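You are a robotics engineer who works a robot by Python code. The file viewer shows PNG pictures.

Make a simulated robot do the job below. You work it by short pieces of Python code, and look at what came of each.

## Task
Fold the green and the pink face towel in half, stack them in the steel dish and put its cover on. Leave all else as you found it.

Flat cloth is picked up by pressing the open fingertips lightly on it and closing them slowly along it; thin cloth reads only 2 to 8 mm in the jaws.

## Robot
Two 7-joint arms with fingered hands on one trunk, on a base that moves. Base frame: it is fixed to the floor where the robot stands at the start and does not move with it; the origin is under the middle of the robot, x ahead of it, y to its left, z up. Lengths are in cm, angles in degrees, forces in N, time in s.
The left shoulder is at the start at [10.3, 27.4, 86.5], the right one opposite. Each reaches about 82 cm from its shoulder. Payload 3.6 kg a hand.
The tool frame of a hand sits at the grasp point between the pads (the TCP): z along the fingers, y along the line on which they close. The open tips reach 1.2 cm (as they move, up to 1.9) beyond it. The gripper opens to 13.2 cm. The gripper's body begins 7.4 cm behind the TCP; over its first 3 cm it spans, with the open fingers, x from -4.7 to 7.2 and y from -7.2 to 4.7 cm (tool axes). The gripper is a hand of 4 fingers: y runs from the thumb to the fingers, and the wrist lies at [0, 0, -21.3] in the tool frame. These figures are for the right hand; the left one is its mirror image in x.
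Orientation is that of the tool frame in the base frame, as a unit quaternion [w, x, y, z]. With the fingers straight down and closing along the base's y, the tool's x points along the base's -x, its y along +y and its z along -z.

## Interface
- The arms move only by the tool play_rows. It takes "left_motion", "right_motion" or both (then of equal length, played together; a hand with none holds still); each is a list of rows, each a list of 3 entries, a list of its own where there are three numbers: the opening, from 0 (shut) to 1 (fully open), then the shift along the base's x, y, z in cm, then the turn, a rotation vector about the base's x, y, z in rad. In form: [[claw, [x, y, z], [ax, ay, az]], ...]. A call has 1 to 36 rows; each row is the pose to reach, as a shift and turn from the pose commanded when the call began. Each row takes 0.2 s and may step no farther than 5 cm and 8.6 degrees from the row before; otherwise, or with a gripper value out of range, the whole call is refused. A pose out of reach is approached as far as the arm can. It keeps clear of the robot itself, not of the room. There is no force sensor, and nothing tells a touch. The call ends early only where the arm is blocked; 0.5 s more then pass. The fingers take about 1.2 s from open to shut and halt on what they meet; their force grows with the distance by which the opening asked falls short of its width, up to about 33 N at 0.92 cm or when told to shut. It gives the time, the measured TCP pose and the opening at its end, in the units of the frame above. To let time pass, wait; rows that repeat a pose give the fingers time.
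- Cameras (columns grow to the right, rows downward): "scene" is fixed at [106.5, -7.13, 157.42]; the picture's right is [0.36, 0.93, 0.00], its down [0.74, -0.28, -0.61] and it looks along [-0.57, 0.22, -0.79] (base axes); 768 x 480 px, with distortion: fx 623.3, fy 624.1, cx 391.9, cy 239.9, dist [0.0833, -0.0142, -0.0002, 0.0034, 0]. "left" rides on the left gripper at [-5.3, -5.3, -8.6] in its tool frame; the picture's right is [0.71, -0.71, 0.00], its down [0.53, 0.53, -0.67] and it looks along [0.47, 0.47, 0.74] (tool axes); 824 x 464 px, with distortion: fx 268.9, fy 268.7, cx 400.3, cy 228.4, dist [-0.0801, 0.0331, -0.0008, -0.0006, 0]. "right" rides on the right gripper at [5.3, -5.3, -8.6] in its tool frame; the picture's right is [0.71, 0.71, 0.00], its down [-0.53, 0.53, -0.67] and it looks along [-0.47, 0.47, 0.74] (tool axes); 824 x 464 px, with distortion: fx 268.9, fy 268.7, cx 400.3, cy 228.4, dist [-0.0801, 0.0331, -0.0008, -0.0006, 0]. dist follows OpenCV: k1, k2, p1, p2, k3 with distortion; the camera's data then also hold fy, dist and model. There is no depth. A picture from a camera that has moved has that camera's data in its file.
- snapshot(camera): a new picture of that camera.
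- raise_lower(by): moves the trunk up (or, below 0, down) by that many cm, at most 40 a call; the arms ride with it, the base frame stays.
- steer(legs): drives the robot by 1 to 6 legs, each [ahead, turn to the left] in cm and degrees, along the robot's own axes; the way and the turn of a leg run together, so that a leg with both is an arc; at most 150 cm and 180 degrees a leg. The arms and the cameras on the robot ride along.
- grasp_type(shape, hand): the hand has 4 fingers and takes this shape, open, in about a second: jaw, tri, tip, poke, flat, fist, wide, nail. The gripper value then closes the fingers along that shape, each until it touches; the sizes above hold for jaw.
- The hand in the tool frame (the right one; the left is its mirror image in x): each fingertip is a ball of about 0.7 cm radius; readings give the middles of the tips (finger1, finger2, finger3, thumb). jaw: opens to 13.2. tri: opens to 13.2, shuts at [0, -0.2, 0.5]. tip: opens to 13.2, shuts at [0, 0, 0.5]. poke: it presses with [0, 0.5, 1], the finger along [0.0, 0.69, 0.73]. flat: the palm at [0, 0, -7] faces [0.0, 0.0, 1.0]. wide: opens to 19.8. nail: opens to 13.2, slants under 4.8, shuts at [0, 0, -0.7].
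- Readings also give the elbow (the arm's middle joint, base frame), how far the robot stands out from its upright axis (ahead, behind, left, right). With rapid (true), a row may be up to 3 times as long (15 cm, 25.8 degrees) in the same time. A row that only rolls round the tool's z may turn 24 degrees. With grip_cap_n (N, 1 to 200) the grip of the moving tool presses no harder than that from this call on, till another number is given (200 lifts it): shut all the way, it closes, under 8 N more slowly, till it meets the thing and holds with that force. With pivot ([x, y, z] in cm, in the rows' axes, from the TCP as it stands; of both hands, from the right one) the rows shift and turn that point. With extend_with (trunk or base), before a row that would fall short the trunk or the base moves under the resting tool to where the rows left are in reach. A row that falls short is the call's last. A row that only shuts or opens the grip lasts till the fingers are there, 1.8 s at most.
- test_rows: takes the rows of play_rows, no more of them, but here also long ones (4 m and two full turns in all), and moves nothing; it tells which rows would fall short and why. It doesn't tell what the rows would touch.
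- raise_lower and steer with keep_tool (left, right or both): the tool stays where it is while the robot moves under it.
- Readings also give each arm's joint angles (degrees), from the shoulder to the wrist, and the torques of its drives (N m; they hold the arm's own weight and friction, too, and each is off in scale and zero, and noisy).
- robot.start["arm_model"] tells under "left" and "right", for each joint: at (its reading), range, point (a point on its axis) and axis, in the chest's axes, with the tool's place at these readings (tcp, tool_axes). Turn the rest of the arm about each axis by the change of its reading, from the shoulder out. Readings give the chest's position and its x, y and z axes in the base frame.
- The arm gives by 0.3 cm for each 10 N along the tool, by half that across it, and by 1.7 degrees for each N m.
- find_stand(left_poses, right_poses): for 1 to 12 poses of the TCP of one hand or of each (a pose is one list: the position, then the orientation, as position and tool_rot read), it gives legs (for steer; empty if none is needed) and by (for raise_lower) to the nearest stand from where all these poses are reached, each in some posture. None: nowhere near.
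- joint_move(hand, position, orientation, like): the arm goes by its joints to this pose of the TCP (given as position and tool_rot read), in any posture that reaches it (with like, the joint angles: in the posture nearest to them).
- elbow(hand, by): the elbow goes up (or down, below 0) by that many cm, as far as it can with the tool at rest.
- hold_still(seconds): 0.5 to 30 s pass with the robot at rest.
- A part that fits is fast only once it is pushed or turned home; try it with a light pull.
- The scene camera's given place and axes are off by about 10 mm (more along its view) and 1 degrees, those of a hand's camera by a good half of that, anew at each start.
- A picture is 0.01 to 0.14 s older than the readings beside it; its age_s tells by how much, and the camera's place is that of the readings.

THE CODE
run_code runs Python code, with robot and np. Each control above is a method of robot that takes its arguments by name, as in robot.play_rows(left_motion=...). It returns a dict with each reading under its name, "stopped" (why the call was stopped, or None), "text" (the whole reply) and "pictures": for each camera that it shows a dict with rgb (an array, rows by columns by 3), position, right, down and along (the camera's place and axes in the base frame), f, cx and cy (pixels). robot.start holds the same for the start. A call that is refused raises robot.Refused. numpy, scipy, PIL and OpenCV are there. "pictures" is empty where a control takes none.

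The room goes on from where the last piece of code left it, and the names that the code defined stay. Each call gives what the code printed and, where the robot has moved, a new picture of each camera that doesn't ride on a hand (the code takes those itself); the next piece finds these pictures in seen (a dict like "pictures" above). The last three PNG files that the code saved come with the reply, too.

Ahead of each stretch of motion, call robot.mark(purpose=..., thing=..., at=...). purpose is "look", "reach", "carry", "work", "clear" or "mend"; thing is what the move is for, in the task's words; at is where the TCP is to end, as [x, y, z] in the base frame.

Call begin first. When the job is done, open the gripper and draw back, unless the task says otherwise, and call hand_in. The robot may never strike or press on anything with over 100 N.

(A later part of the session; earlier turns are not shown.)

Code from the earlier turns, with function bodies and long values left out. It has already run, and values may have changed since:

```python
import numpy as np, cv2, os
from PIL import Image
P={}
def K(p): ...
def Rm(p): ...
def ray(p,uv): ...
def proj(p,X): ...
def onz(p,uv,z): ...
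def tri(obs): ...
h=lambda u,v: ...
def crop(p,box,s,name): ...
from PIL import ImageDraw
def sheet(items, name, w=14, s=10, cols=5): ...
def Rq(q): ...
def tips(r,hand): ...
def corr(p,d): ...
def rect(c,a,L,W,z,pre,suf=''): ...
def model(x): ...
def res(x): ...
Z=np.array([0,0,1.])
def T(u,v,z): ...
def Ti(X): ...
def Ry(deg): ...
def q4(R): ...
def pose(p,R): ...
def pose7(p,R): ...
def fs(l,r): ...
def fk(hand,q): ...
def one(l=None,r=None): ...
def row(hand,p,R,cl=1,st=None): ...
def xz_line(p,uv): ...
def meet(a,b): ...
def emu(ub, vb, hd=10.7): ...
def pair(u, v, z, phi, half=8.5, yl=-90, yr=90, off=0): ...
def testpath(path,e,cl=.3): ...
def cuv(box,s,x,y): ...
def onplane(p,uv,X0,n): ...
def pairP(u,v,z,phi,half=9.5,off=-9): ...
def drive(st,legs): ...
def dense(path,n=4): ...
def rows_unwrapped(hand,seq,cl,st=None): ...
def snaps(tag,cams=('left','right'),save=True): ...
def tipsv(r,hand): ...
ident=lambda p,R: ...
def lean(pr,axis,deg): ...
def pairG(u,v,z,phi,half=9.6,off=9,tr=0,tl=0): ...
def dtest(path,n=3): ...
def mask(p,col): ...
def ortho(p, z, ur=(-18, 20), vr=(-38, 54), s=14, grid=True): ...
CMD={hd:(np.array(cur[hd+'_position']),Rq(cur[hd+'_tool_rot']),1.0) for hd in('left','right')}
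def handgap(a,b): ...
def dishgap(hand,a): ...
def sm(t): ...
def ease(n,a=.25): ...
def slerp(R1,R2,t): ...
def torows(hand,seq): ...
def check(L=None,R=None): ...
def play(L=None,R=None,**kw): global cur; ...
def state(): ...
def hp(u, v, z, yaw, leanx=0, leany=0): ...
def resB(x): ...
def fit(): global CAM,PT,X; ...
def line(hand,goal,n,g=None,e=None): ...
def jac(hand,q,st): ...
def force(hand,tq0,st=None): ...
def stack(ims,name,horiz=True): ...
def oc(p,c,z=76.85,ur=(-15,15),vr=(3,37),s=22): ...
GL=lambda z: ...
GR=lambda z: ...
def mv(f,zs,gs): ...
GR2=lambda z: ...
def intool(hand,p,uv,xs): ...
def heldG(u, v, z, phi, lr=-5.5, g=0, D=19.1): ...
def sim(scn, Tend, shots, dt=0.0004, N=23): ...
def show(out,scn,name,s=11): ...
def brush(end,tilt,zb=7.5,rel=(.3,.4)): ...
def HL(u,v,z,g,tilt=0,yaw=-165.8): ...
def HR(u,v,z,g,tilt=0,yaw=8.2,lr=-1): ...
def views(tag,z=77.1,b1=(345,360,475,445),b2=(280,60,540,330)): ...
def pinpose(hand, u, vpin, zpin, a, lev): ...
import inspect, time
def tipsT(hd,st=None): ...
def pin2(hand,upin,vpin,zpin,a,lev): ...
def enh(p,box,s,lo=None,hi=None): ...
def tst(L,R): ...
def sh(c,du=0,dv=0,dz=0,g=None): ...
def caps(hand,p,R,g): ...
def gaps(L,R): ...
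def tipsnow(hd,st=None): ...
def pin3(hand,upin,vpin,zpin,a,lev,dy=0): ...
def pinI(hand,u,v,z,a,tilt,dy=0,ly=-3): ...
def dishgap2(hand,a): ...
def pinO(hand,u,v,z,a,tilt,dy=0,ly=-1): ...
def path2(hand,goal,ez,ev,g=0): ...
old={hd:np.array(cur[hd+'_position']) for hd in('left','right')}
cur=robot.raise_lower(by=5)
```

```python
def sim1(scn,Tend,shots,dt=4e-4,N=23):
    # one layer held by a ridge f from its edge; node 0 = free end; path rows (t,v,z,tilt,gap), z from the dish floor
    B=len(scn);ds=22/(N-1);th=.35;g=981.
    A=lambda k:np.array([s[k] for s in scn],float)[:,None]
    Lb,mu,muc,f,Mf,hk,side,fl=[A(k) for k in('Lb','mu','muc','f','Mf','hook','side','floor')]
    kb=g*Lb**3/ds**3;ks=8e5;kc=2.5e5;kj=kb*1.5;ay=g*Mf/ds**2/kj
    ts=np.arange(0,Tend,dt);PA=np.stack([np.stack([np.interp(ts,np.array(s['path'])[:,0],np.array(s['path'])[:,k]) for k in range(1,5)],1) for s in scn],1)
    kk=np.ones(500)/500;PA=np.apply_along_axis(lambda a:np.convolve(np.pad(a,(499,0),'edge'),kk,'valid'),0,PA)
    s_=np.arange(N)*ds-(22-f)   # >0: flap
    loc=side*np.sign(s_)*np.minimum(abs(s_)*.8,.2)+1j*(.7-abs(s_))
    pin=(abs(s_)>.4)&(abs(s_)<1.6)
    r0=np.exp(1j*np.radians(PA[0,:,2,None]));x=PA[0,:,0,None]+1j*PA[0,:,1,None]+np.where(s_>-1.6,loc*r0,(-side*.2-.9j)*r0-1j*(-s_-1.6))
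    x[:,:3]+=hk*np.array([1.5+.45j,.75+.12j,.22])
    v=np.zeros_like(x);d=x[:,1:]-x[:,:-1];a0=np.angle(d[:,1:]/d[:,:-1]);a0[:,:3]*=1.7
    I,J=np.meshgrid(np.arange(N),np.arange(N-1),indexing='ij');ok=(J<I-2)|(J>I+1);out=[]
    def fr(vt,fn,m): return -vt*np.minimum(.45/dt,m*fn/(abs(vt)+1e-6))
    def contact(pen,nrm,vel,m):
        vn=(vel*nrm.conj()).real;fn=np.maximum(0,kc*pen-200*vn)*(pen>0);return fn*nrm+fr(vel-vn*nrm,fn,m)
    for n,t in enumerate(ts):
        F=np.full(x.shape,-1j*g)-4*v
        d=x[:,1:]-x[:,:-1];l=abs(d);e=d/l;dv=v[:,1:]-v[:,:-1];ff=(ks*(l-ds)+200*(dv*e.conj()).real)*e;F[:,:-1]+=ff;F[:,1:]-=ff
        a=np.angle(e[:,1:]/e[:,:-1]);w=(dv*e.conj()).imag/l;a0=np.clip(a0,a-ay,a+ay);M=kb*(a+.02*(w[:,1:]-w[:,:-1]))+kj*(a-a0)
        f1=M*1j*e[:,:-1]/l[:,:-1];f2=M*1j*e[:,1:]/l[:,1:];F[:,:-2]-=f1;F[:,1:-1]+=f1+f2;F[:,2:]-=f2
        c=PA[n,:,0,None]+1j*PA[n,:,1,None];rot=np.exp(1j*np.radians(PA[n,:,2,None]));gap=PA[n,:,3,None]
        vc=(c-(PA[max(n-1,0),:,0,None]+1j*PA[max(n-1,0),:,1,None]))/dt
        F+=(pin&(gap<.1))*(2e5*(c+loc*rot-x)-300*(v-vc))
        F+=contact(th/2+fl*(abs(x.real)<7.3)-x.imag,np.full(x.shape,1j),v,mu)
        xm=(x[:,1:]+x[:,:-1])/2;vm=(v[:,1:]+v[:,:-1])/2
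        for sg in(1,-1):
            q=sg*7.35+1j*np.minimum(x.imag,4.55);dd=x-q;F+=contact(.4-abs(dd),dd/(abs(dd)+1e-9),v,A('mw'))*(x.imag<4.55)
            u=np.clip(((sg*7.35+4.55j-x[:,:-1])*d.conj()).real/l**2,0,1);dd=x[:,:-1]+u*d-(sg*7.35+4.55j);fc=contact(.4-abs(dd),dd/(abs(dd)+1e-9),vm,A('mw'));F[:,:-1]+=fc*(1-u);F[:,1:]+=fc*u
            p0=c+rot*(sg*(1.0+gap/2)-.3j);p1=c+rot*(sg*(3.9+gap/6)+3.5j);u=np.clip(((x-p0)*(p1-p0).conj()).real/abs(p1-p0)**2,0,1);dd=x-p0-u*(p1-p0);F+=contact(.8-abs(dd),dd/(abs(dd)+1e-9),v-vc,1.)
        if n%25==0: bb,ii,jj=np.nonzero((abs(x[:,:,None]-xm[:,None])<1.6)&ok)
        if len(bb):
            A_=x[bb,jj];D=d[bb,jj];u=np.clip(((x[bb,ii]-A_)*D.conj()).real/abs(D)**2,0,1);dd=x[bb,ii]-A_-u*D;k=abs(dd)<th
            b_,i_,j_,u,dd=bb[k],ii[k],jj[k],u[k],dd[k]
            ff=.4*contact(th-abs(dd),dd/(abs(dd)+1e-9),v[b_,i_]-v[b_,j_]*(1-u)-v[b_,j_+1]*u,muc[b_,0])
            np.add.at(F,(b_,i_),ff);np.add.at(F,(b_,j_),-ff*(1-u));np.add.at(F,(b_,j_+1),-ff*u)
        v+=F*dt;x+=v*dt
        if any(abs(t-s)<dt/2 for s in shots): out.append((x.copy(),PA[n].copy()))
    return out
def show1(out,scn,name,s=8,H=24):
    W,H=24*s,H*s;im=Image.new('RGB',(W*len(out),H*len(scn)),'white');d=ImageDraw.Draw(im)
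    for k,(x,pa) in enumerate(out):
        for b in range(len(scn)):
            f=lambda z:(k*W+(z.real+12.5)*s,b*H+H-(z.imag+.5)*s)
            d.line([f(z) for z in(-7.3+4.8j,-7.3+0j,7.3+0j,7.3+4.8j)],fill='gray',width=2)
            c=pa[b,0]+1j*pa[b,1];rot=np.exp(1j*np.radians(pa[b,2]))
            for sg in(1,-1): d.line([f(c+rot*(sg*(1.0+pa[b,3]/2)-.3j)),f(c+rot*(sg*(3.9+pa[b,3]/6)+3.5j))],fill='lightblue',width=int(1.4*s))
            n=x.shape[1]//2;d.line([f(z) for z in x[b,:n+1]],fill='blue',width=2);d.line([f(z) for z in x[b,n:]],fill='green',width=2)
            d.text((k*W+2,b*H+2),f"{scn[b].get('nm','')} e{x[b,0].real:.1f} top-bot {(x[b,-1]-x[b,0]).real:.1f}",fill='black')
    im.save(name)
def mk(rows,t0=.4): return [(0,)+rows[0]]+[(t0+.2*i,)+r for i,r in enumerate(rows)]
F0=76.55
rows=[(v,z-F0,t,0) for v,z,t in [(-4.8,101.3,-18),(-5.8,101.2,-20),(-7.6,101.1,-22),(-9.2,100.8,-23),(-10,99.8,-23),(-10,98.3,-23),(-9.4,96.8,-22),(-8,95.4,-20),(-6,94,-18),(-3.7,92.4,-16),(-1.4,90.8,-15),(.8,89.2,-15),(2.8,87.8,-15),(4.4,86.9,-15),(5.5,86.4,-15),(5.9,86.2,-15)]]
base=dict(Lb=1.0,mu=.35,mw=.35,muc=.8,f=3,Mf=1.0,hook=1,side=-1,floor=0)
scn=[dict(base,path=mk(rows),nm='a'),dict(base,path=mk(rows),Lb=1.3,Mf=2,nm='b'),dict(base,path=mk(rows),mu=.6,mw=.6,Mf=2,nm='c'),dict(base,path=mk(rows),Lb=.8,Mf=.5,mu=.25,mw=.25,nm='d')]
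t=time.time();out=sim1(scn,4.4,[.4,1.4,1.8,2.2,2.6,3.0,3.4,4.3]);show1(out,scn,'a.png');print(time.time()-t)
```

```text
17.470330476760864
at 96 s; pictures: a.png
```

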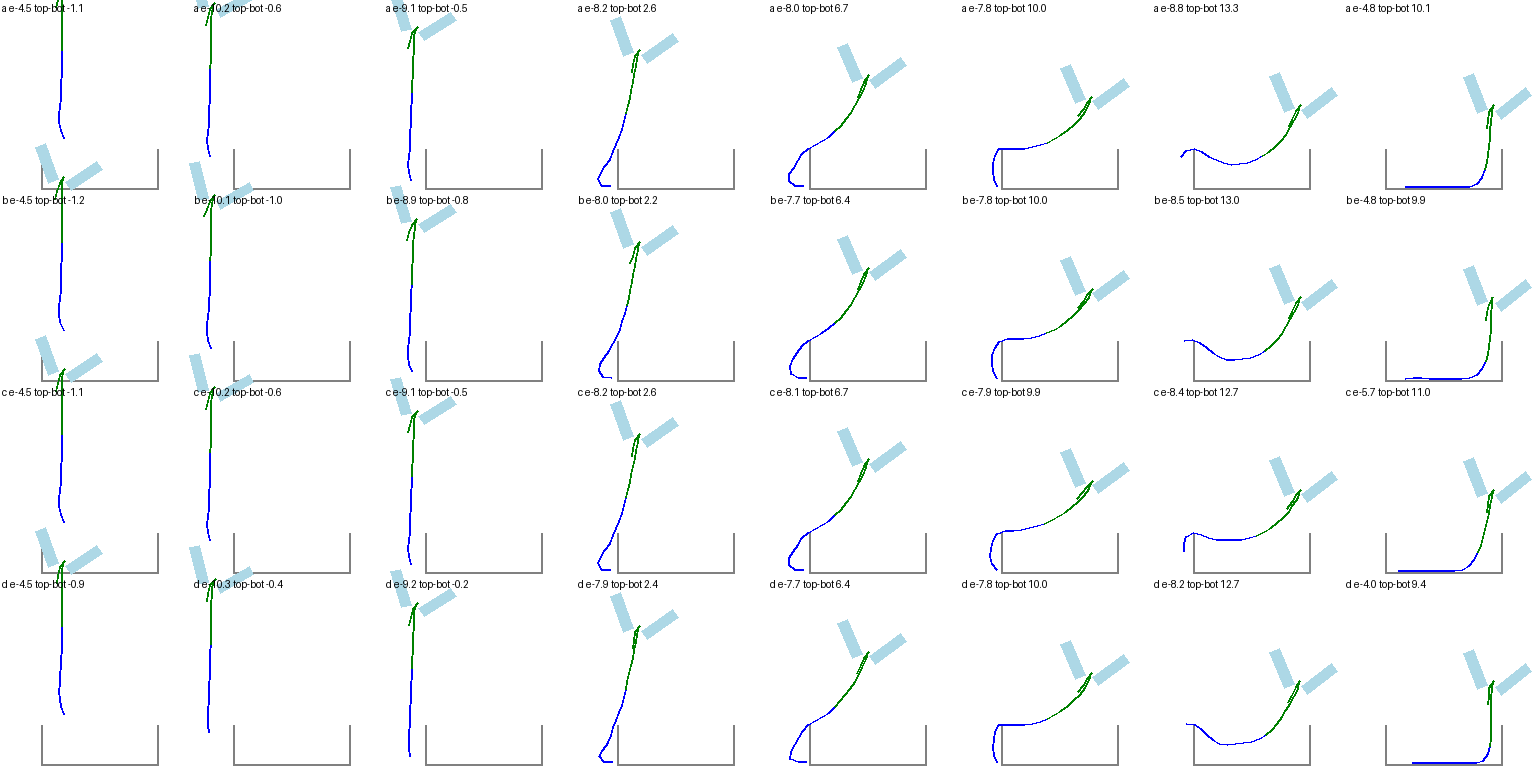

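```python
A1=[(-4.8,101.3,-18),(-5.8,101.3,-20),(-7.6,101.1,-22),(-9.2,100.7,-23),(-9.9,99.4,-23),(-9.5,97.8,-23),(-8,96.6,-22),(-5.8,95.7,-20),(-3.4,94.4,-18),(-1.1,92.7,-16),(.9,90.6,-15),(2.6,88.5,-15),(3.9,86.9,-15),(4.7,86,-15),(4.9,85.8,-15),(4.9,85.8,-15),(4.9,85.8,-15)]
B1=[(4.5,85.4,-15,0),(3.3,84.8,-15,0),(1.6,84,-15,0),(-.2,83,-15,0),(-1.8,82,-16,0),(-3,81,-18,0),(-3.6,80.2,-20,0),(-3.3,79.4,-20,0),(-2.6,78.8,-20,0),(-2.5,78.7,-20,1.5),(-2.4,79.2,-20,3),(-2.3,81,-20,3),(-2.3,84,-20,3)]
rows=[(v,z-F0,t,0) for v,z,t in A1]+[(v,z-F0,t,g) for v,z,t,g in B1]
scn=[dict(base,path=mk(rows),nm='a'),dict(base,path=mk(rows),Lb=1.3,Mf=2,nm='b'),dict(base,path=mk(rows),mu=.6,mw=.6,Mf=2,nm='c'),dict(base,path=mk(rows),Lb=.8,Mf=.5,mu=.25,mw=.25,nm='d')]
out=sim1(scn,6.8,[1.8,2.2,2.6,2.8,3.0,3.7,4.4,4.8,5.0,5.2,5.4,5.6,5.9,6.7]);show1(out[:7],scn,'a.png',9,21);show1(out[7:],scn,'b.png',10,12)
```

```text
at 96 s; pictures: a.png, b.png
```

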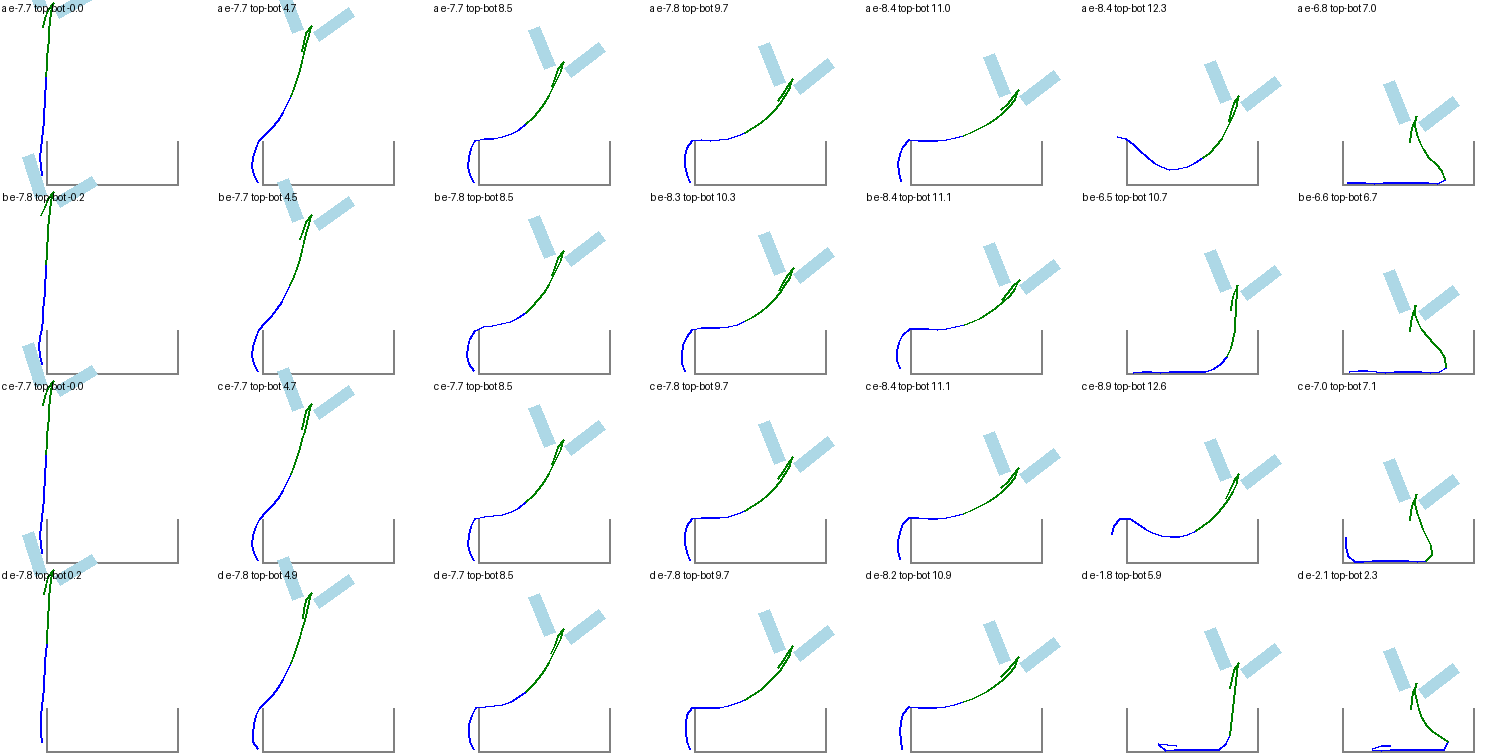

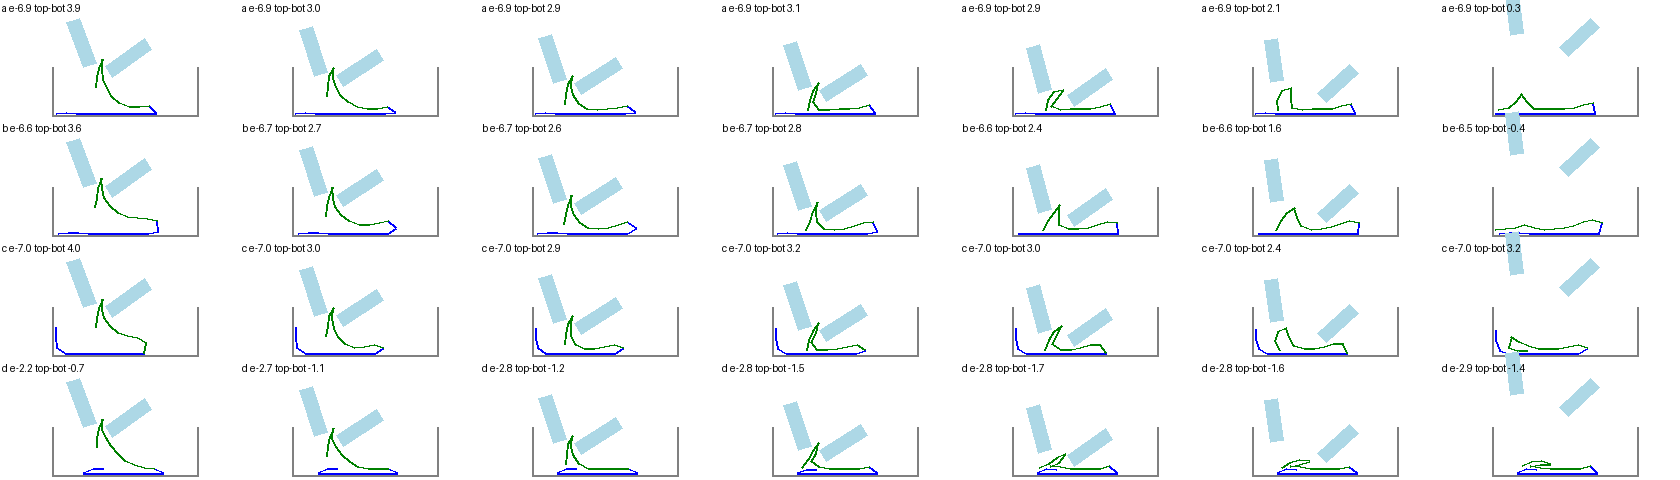

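```python
A1=[(-5.8,101.2,-20),(-7.6,101.0,-24),(-9.2,100.6,-27),(-9.9,99.4,-27),(-9.5,97.9,-26),(-8,96.8,-24),(-5.8,96.0,-21),(-3.4,94.9,-18),(-1.0,93.3,-16),(1.2,91.3,-15),(3.1,89.2,-15),(4.6,87.6,-15),(5.6,86.6,-15),(6.0,86.3,-15)]
Ls=[HL(9.05,v,z,0,t) for v,z,t in A1];Rs=[HR(-8.9,v,z-.55,0,max(t,-16)) for v,z,t in A1]
check(Ls,Rs)
rows=[(-4.8,101.3-F0,-18,0)]+[(v,z-F0,t,0) for v,z,t in A1]
scn=[dict(base,path=mk(rows),nm='a'),dict(base,path=mk(rows),Lb=1.3,Mf=2,nm='b'),dict(base,path=mk(rows),mu=.6,mw=.6,Mf=2,nm='c'),dict(base,path=mk(rows),Lb=.8,Mf=.5,mu=.25,mw=.25,nm='d')]
out=sim1(scn,4.6,[1.8,2.4,2.8,3.0,3.2,3.5,4.5]);show1(out,scn,'a.png',9,21)
```

```text
left step 2.97 5.0 dish gap [9.  9.  9.  9.  9.  9.  9.  9.  9.  8.9 7.1 5.  3.8 3.4]
right step 2.97 1.0 dish gap [9.  9.  9.  9.  9.  9.  9.  9.  9.  8.6 6.5 4.4 3.2 2.9]
hand gap [2.1 2.1 2.2 2.2 2.2 2.1 2.1 2.1 2.1 2.1 2.1 2.1 2.1 2.1]
every row is in reach
at 96 s; pictures: scene, a.png
```

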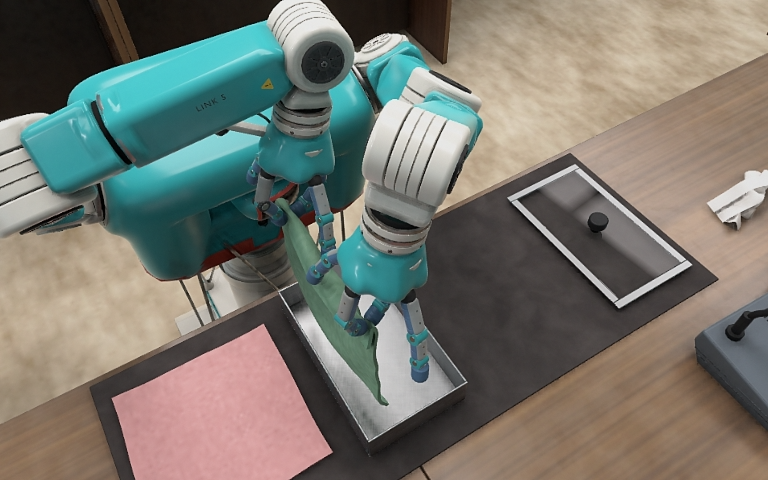

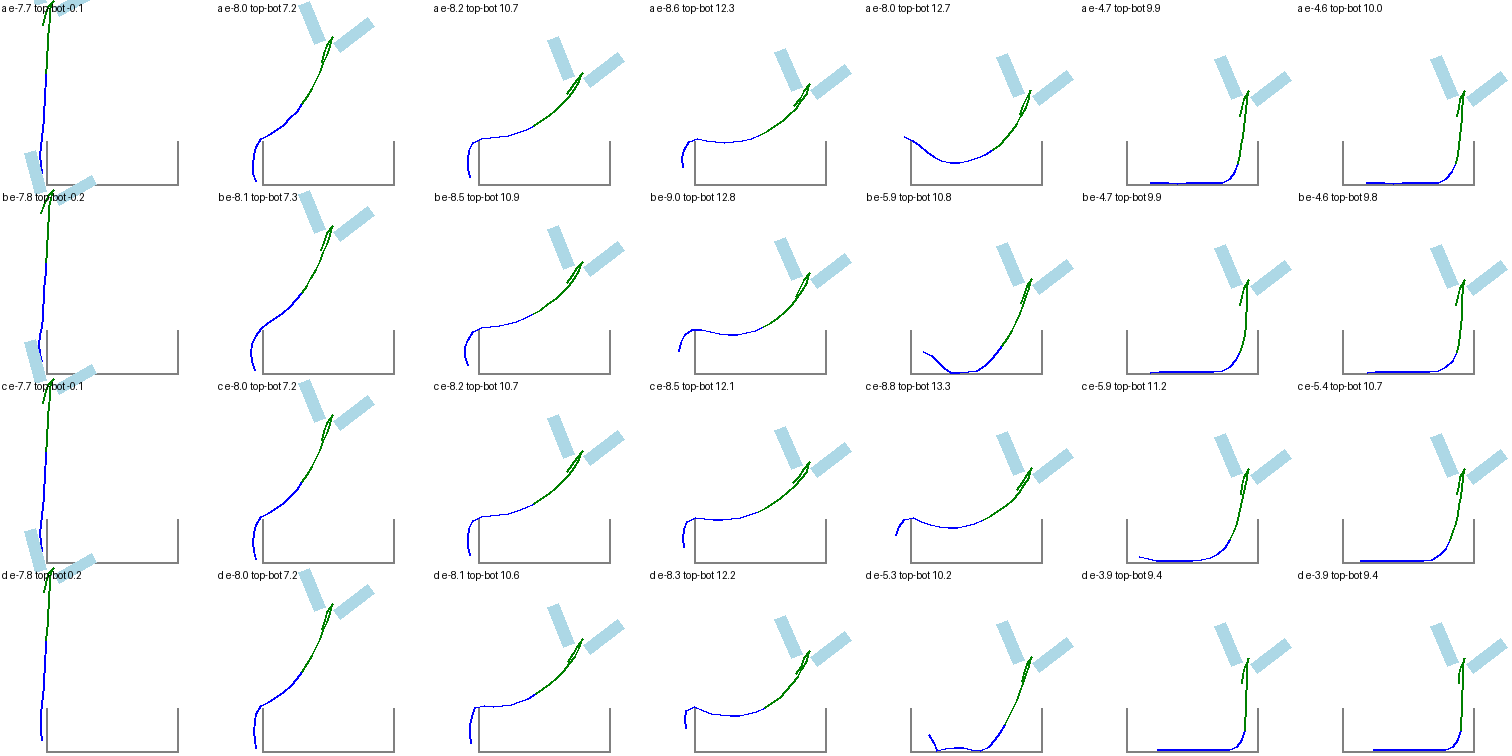

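```python
robot.mark(purpose='work',thing='green face towel',at=[float(x) for x in Ls[-1][0]])
play(Ls,Rs)
time.sleep(.6)
o=snaps('40',('left','right','scene'),save=False)
crop(P['scene40'],(270,200,500,460),5,'a.png')
Image.fromarray(P['right40']['rgb']).resize((1648,928),Image.BICUBIC).save('b.png')
stack([oc(P[c+'40'],c,76.85,(-14,14),(-9,9),28) for c in('left','scene','right')],'c.png')
```

```text
t 99.7 stopped None
left [ 8.83  5.8  86.31] err [-0.18 -0.24  0.01] [-0.02  0.36  0.1 ] gap 1.14 
  tips [[-7.4, -0.01, 0.4], [0.07, 0.52, 0.22], [7.52, 0.02, 0.38], [-0.09, -0.91, 0.26]] 
  tq [15.96, 4.46, 5.75, -0.14, 0.19, 0.06, 0.02] q [102.5, 42.0, -52.5, 80.8, 100.1, -99.2, -10.4]
right [-8.86  6.04 85.86] err [0.03 0.05 0.11] [-0.09 -0.09  0.02] gap 1.48 
  tips [[7.45, 0.0, 0.38], [0.01, 0.57, 0.12], [-7.49, 0.02, 0.38], [0.03, -0.99, 0.32]] 
  tq [10.22, 8.08, 4.26, -2.53, 0.07, -0.19, -0.03] q [140.3, 13.3, -86.6, 76.9, 126.1, -96.4, -10.7]
at 100 s; pictures: scene, a.png, b.png, c.png
```

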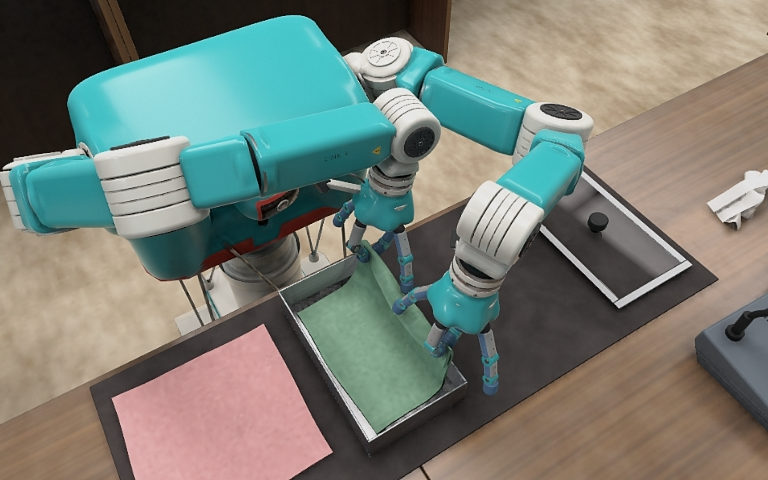

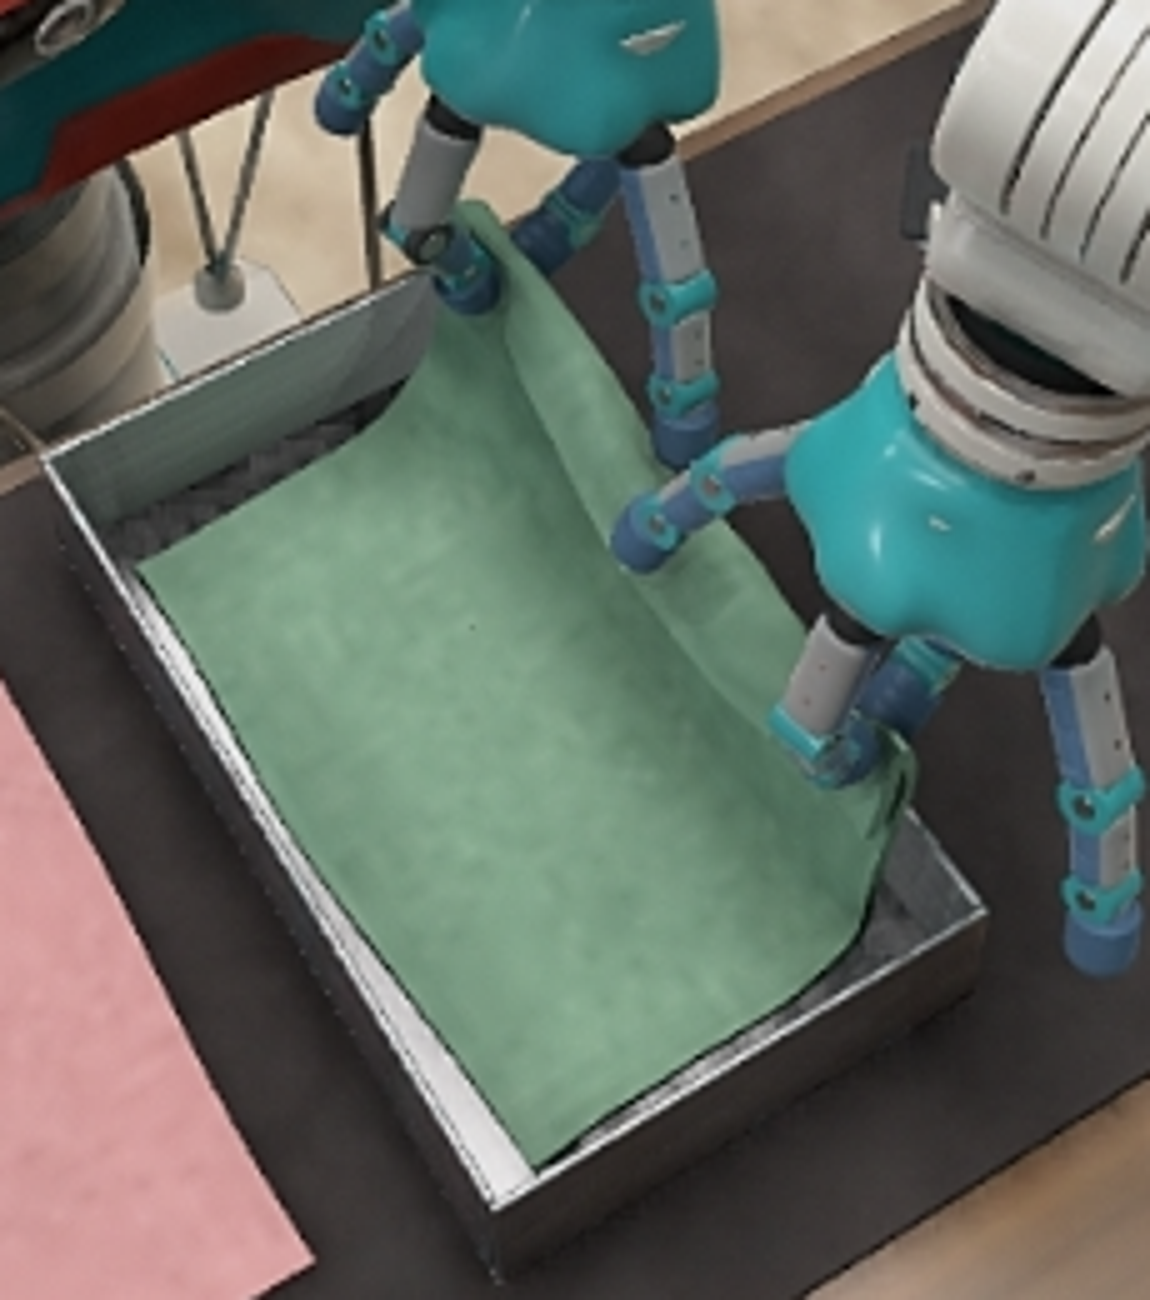

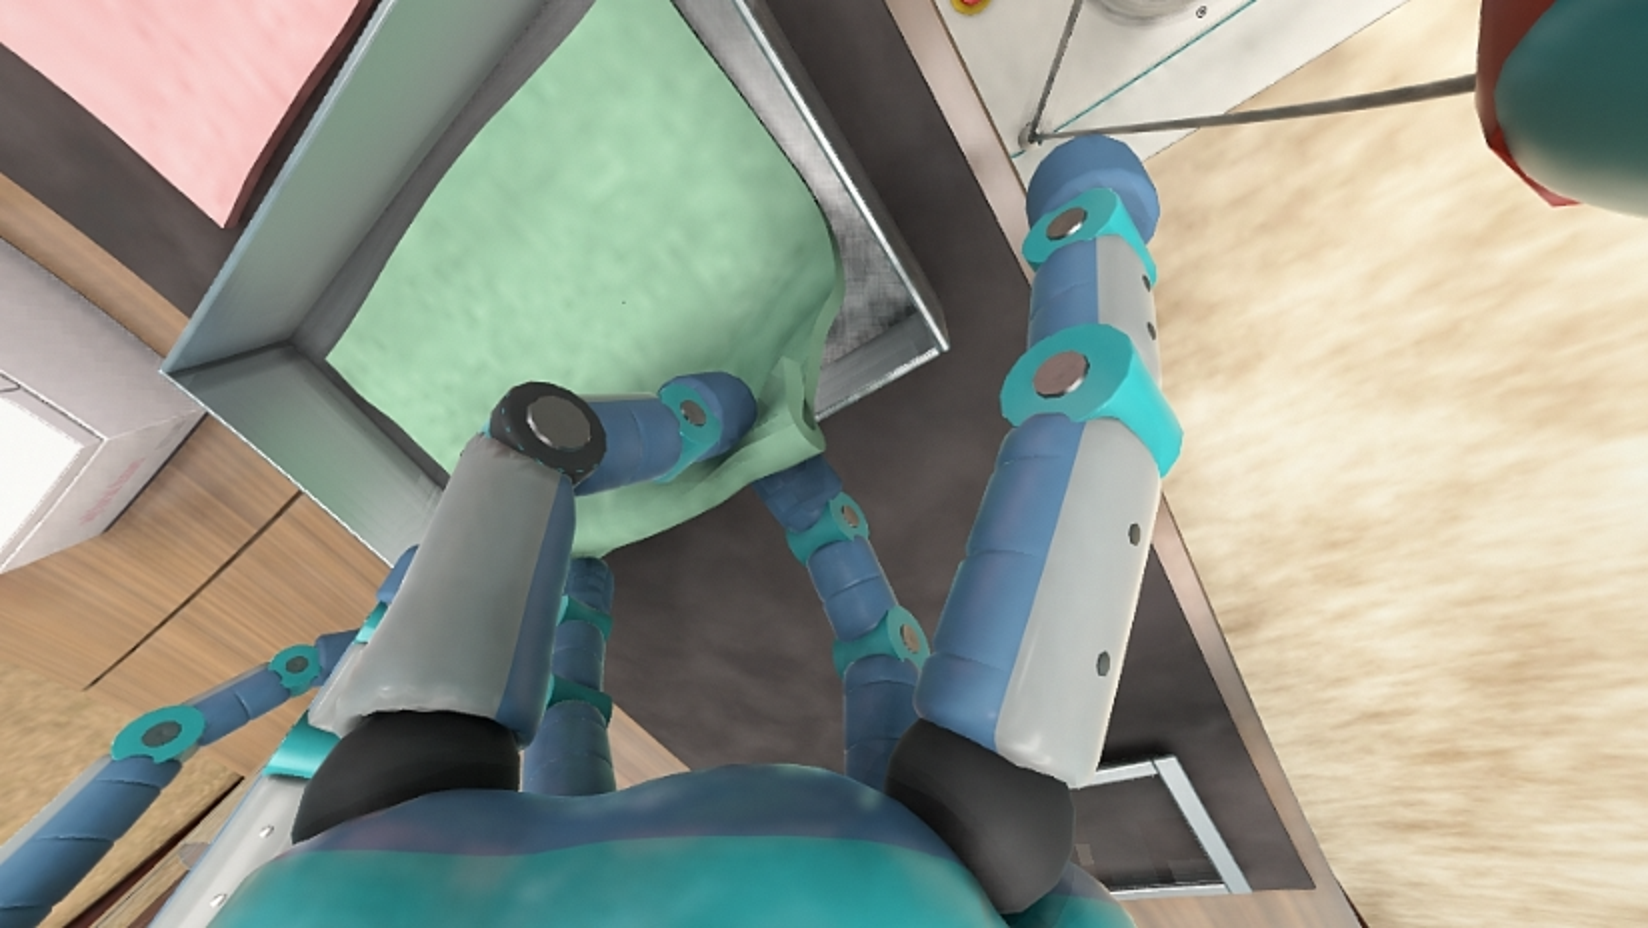

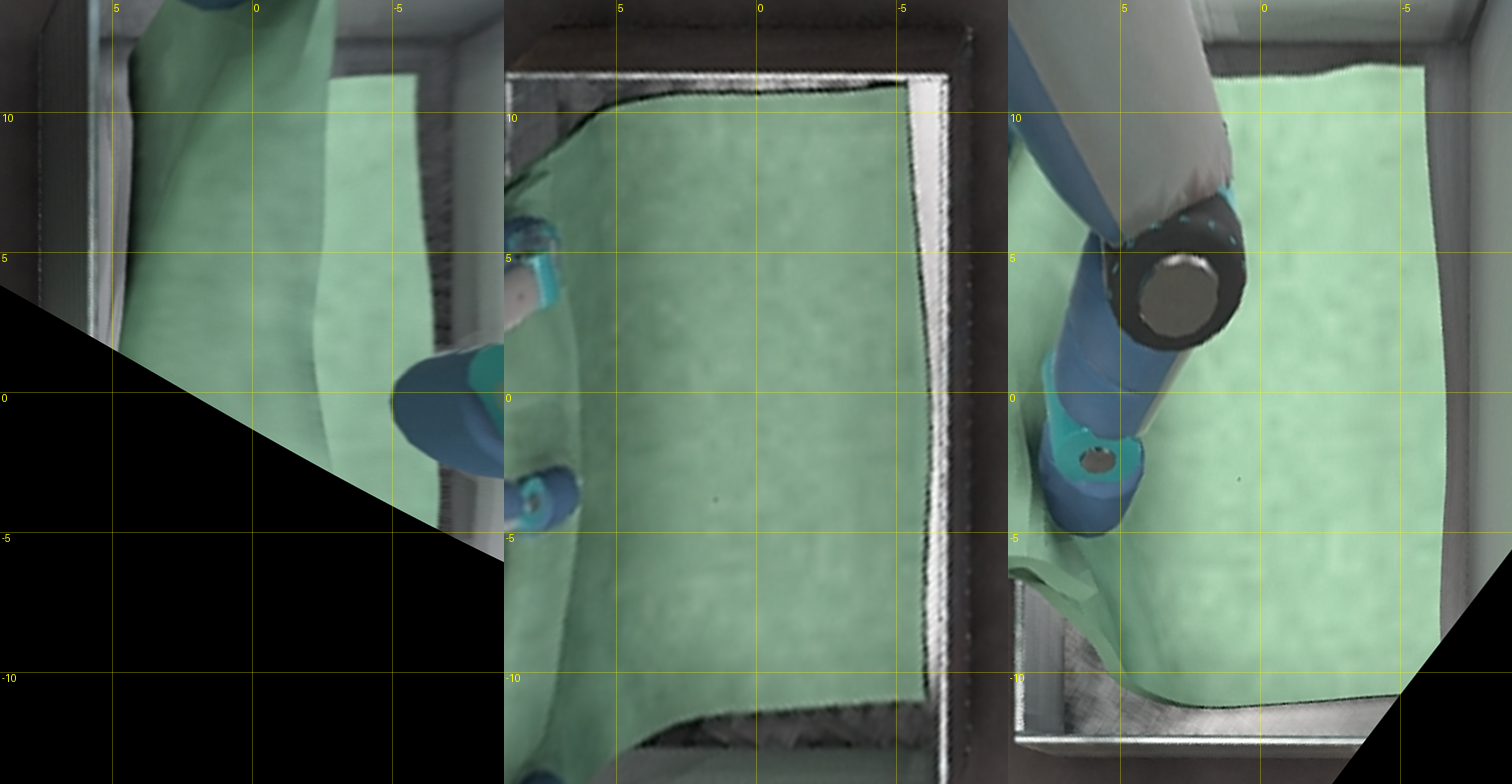

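```python
src=inspect.getsource(sim1).replace('def sim1','def sim2').replace("    v=np.zeros_like(x);d=x[:,1:]-x[:,:-1];a0=np.angle(d[:,1:]/d[:,:-1]);a0[:,:3]*=1.7",
"""    for b in range(B):
        k=int((s_[b]<=-1.6).sum());tt=np.linspace(0,1,200)[:,None];e0=scn[b]['edge']+1j*(th/2+fl[b,0]);p1=x[b,k];cn=p1.real-.3*np.sign(p1.real-e0.real)+1j*e0.imag
        best=None
        for r in np.linspace(1,7,25):
            a_=cn-r*np.sign(p1.real-e0.real);b_=cn+(p1-cn)/abs(p1-cn)*min(r,abs(p1-cn));cv=np.r_[np.linspace(e0,a_,60),((1-tt)**2*a_+2*tt*(1-tt)*cn+tt**2*b_)[:,0],np.linspace(b_,p1,40)]
            S=np.r_[0,np.cumsum(abs(np.diff(cv)))]
            if best is None or abs(S[-1]-k*ds)<best[0]: best=(abs(S[-1]-k*ds),cv,S)
        _,cv,S=best;q=S[-1]-(k-np.arange(k))*ds;x[b,:k]=np.interp(q,S,cv.real)+1j*np.interp(q,S,cv.imag)+np.minimum(q,0)*np.sign(p1.real-e0.real)
    v=np.zeros_like(x);d=x[:,1:]-x[:,:-1];a0=np.angle(d[:,1:]/d[:,:-1])""").replace("    x[:,:3]+=hk*np.array([1.5+.45j,.75+.12j,.22])\n","")
exec(src)
st0=[(6,86.1,-15,0)]
pre=[(5.6,85.6,-16,0),(4.5,84.8,-18,0),(3,83.8,-21,0),(1.4,82.7,-24,0)]
S={'S1':pre+[(-.1,81.5,-27,0),(-1.4,80.4,-30,0),(-2.3,79.6,-30,0),(-2.4,79.5,-30,0),(-2.4,79.6,-30,2),(-2.3,80.2,-28,3.5),(-2,82,-22,3.5),(-2,84,-20,3.5)],
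'S2':pre+[(0,81.8,-24,0),(-1,81,-24,0),(-1.5,80.6,-24,0),(-1.5,80.6,-24,0),(-1.5,80.6,-24,2.2),(-1.5,81,-24,4),(-1.5,82.5,-22,4),(-1.5,84,-20,4)],
'S3':pre+[(-.1,81.3,-30,0),(-1.4,80.1,-37,0),(-2.4,79.3,-42,0),(-2.8,79.0,-42,0),(-2.8,79.4,-42,2),(-2.8,80.4,-36,3.5),(-2.5,82,-28,3.5),(-2,84,-22,3.5)],
'S4':pre+[(-.6,81.6,-25,0),(-2.6,80.5,-25,0),(-3.4,79.6,-22,0),(-2.6,78.6,-15,0),(-2.2,78.4,-10,2),(-2,78.6,-8,3.8),(-1.8,81,-8,3.8),(-1.8,84,-8,3.8)]}
PS=[dict(Lb=1.0,Mf=1.0,mu=.4),dict(Lb=1.3,Mf=2,mu=.4),dict(Lb=1.3,Mf=.8,mu=.4),dict(Lb=1.1,Mf=1.8,mu=.6)]
scn=[dict(base,**q,edge=-5.9,path=mk([(v,z-F0,t,g) for v,z,t,g in st0+S[k]]),nm=k) for k in S for q in PS]
out=sim2(scn,3.6,[.4,1.5,2.1,2.3,2.5,3.5]);show1(out,scn,'a.png',9,9.5.__int__()+1)
```

```text
at 100 s; pictures: a.png
```

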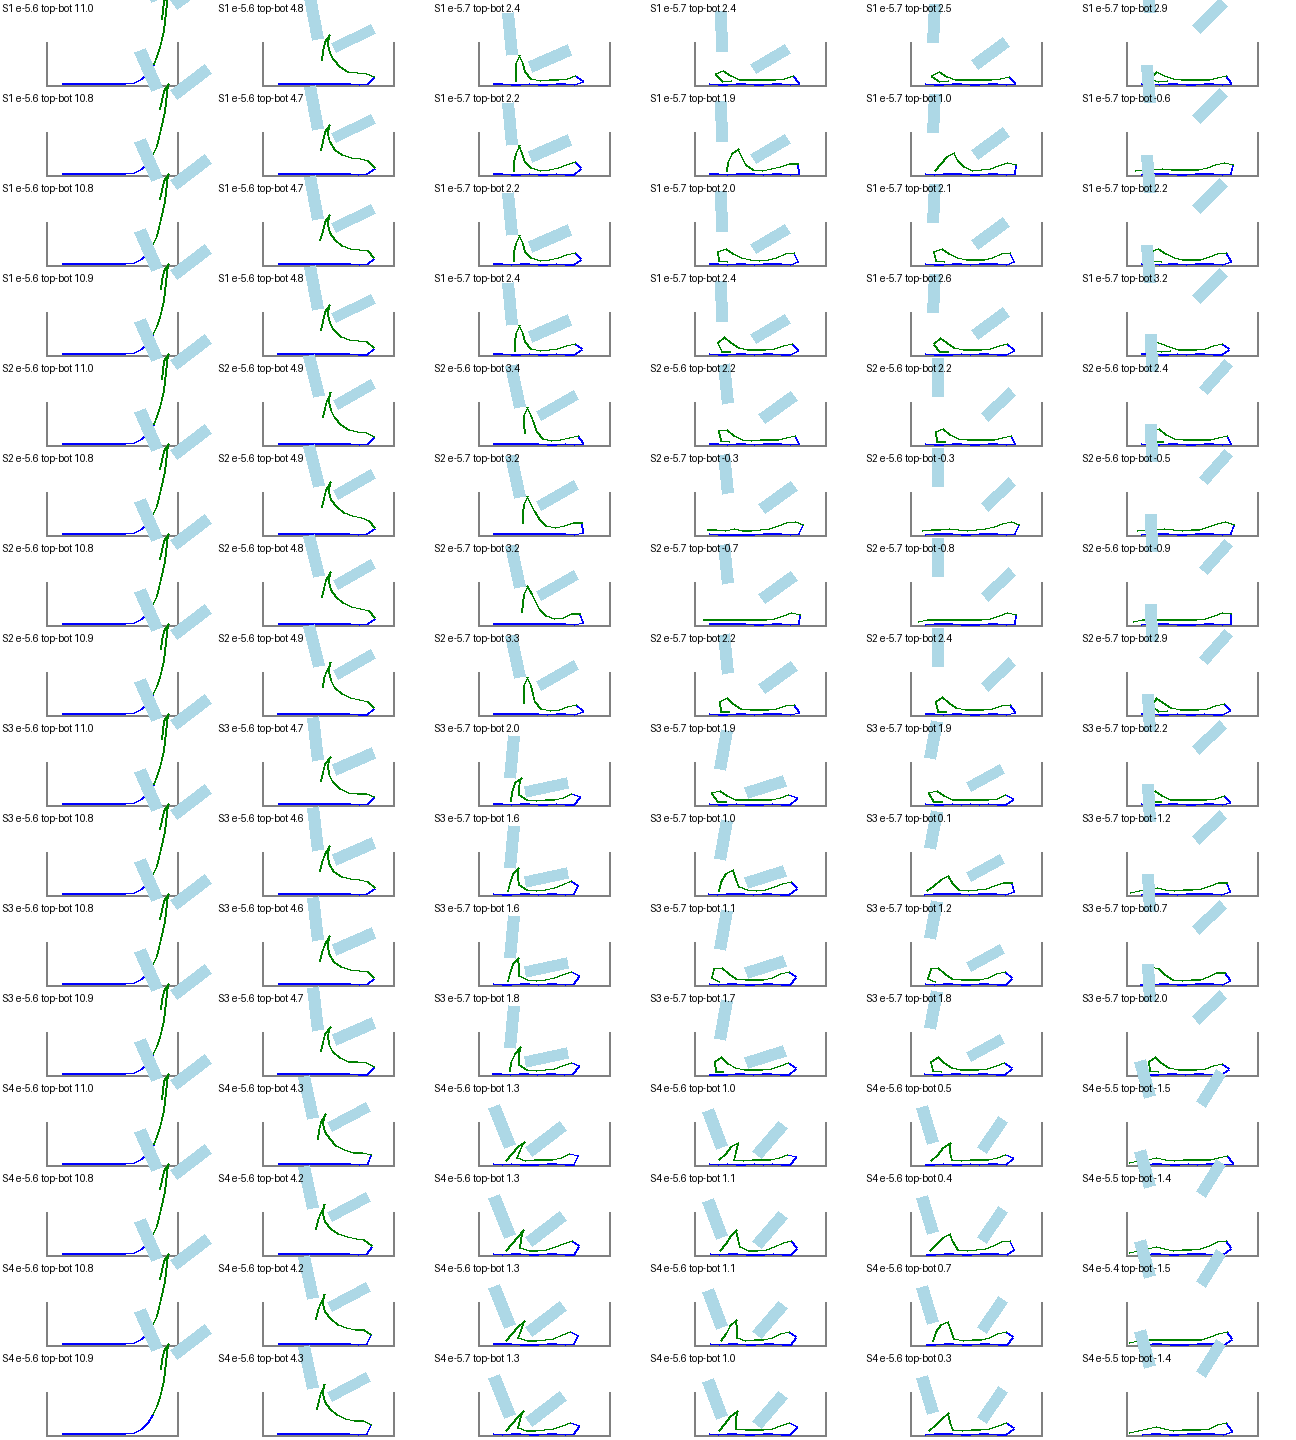

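```python
def S4(o,zt=79.5,zf=78.5): return [(5.6,85.6,-16,0),(4.5,84.8,-18,0),(3.1,83.8,-21,0),(1.6,82.7,-24,0),(o+2.2,81.6,-25,0),(o+.7,80.5,-25,0),(o,zt,-22,0),(o+.7,zf+.15,-15,0),(o+1.1,zf,-11,2),(o+1.3,zf+.3,-8,3.8),(o+1.5,81,-8,3.8),(o+1.5,84,-8,3.8)]
scn=[dict(base,**q,f=0) if 0 else dict(base,**dict(q,f=f),edge=-6.1,path=mk([(v,z-F0,t,g) for v,z,t,g in st0+S4(o,zt,zf)]),nm=f'o{o} f{f}') for o,f,zt,zf in [(-2.2,3,79.5,78.5),(-2.2,2.5,79.3,78.5),(-2.2,3.5,79.7,78.6),(-2.2,3,79.7,78.9)] for q in PS]
out=sim2(scn,3.6,[1.7,1.9,2.1,2.3,2.5,3.5]);show1(out,scn,'a.png',9,10)
```

```text
at 100 s; pictures: a.png
```

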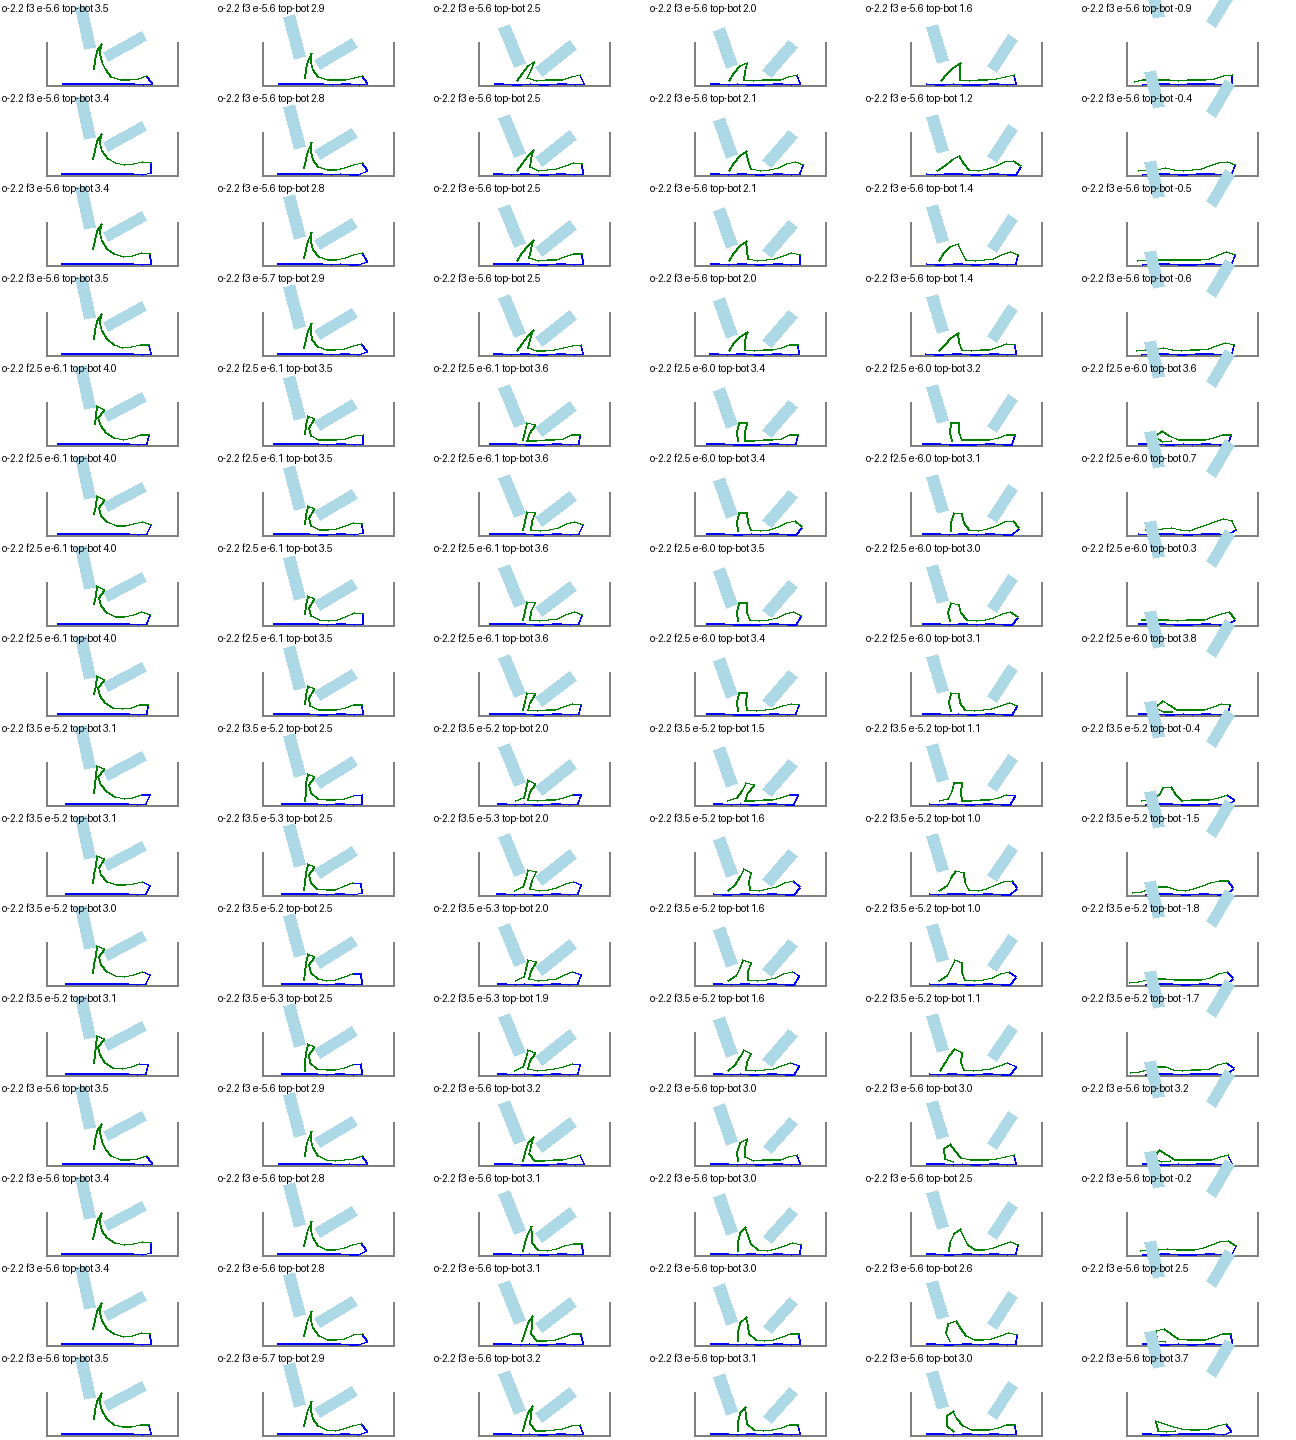

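```python
B1=[(5.6,85.7,-16),(4.5,84.9,-18),(3.1,83.9,-21),(1.7,82.8,-24),(.4,81.7,-25),(-.7,80.7,-25),(-1.35,80.0,-24),(-1.5,79.8,-23)]
Ls=[HL(9.15,v,z,0,t) for v,z,t in B1];Rs=[HR(-8.9,v-.3*k/7,z-.5+.2*k/7,0,t) for k,(v,z,t) in enumerate(B1)]
check(Ls,Rs);G=gaps(Ls,Rs);print(G)
if G[0]>.2 and G[1]>.3:
    robot.mark(purpose='work',thing='green face towel',at=[float(x) for x in Ls[-1][0]])
    play(Ls,Rs)
    o=snaps('41',('left','right','scene'),save=False)
    crop(P['scene41'],(270,230,490,460),5,'a.png')
    stack([crop(P['left41'],(200,0,620,300),2,'t.png') or Image.open('t.png').copy(),crop(P['right41'],(200,0,620,300),2,'t.png') or Image.open('t.png').copy()],'b.png')
    stack([oc(P[c+'41'],c,76.9,(-14,14),(-9,9),28) for c in('left','scene','right')],'c.png')
```

```text
left step 1.78 3.0 dish gap [2.9 2.6 2.4 2.  1.7 1.7 1.3 1.3]
right step 1.8 3.0 dish gap [2.4 2.1 2.1 1.7 1.5 1.9 1.6 1.5]
hand gap [2.1 2.1 2.1 2.1 2.  2.  1.9 1.9]
every row is in reach
(np.float64(1.2548613996214175), np.float64(1.8902165138370137))
t 101.8 stopped None
left [ 9.02 -1.71 79.93] err [-0.09 -0.23  0.13] [-0.05 -0.12  0.1 ] gap 1.1 
  tips [[-7.4, -0.01, 0.4], [0.07, 0.52, 0.22], [7.52, 0.02, 0.38], [-0.04, -0.78, 0.28]] 
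  tq [16.16, 3.52, 5.51, 0.58, 0.07, 0.2, 0.09] q [96.0, 34.0, -53.4, 81.1, 94.2, -86.6, -8.0]
right [-8.87 -1.78 79.83] err [0.03 0.02 0.33] [-0.24 -0.08 -0.06] gap 1.49 
  tips [[7.45, 0.0, 0.38], [-0.02, 0.41, -0.02], [-7.49, 0.02, 0.38], [0.03, -0.99, 0.32]] 
  tq [10.95, 5.9, 4.34, -2.53, 0.15, -0.35, -0.06] q [135.4, 19.6, -93.0, 93.6, 122.2, -93.3, -6.0]
at 102 s; pictures: scene, t.png, b.png, c.png
```

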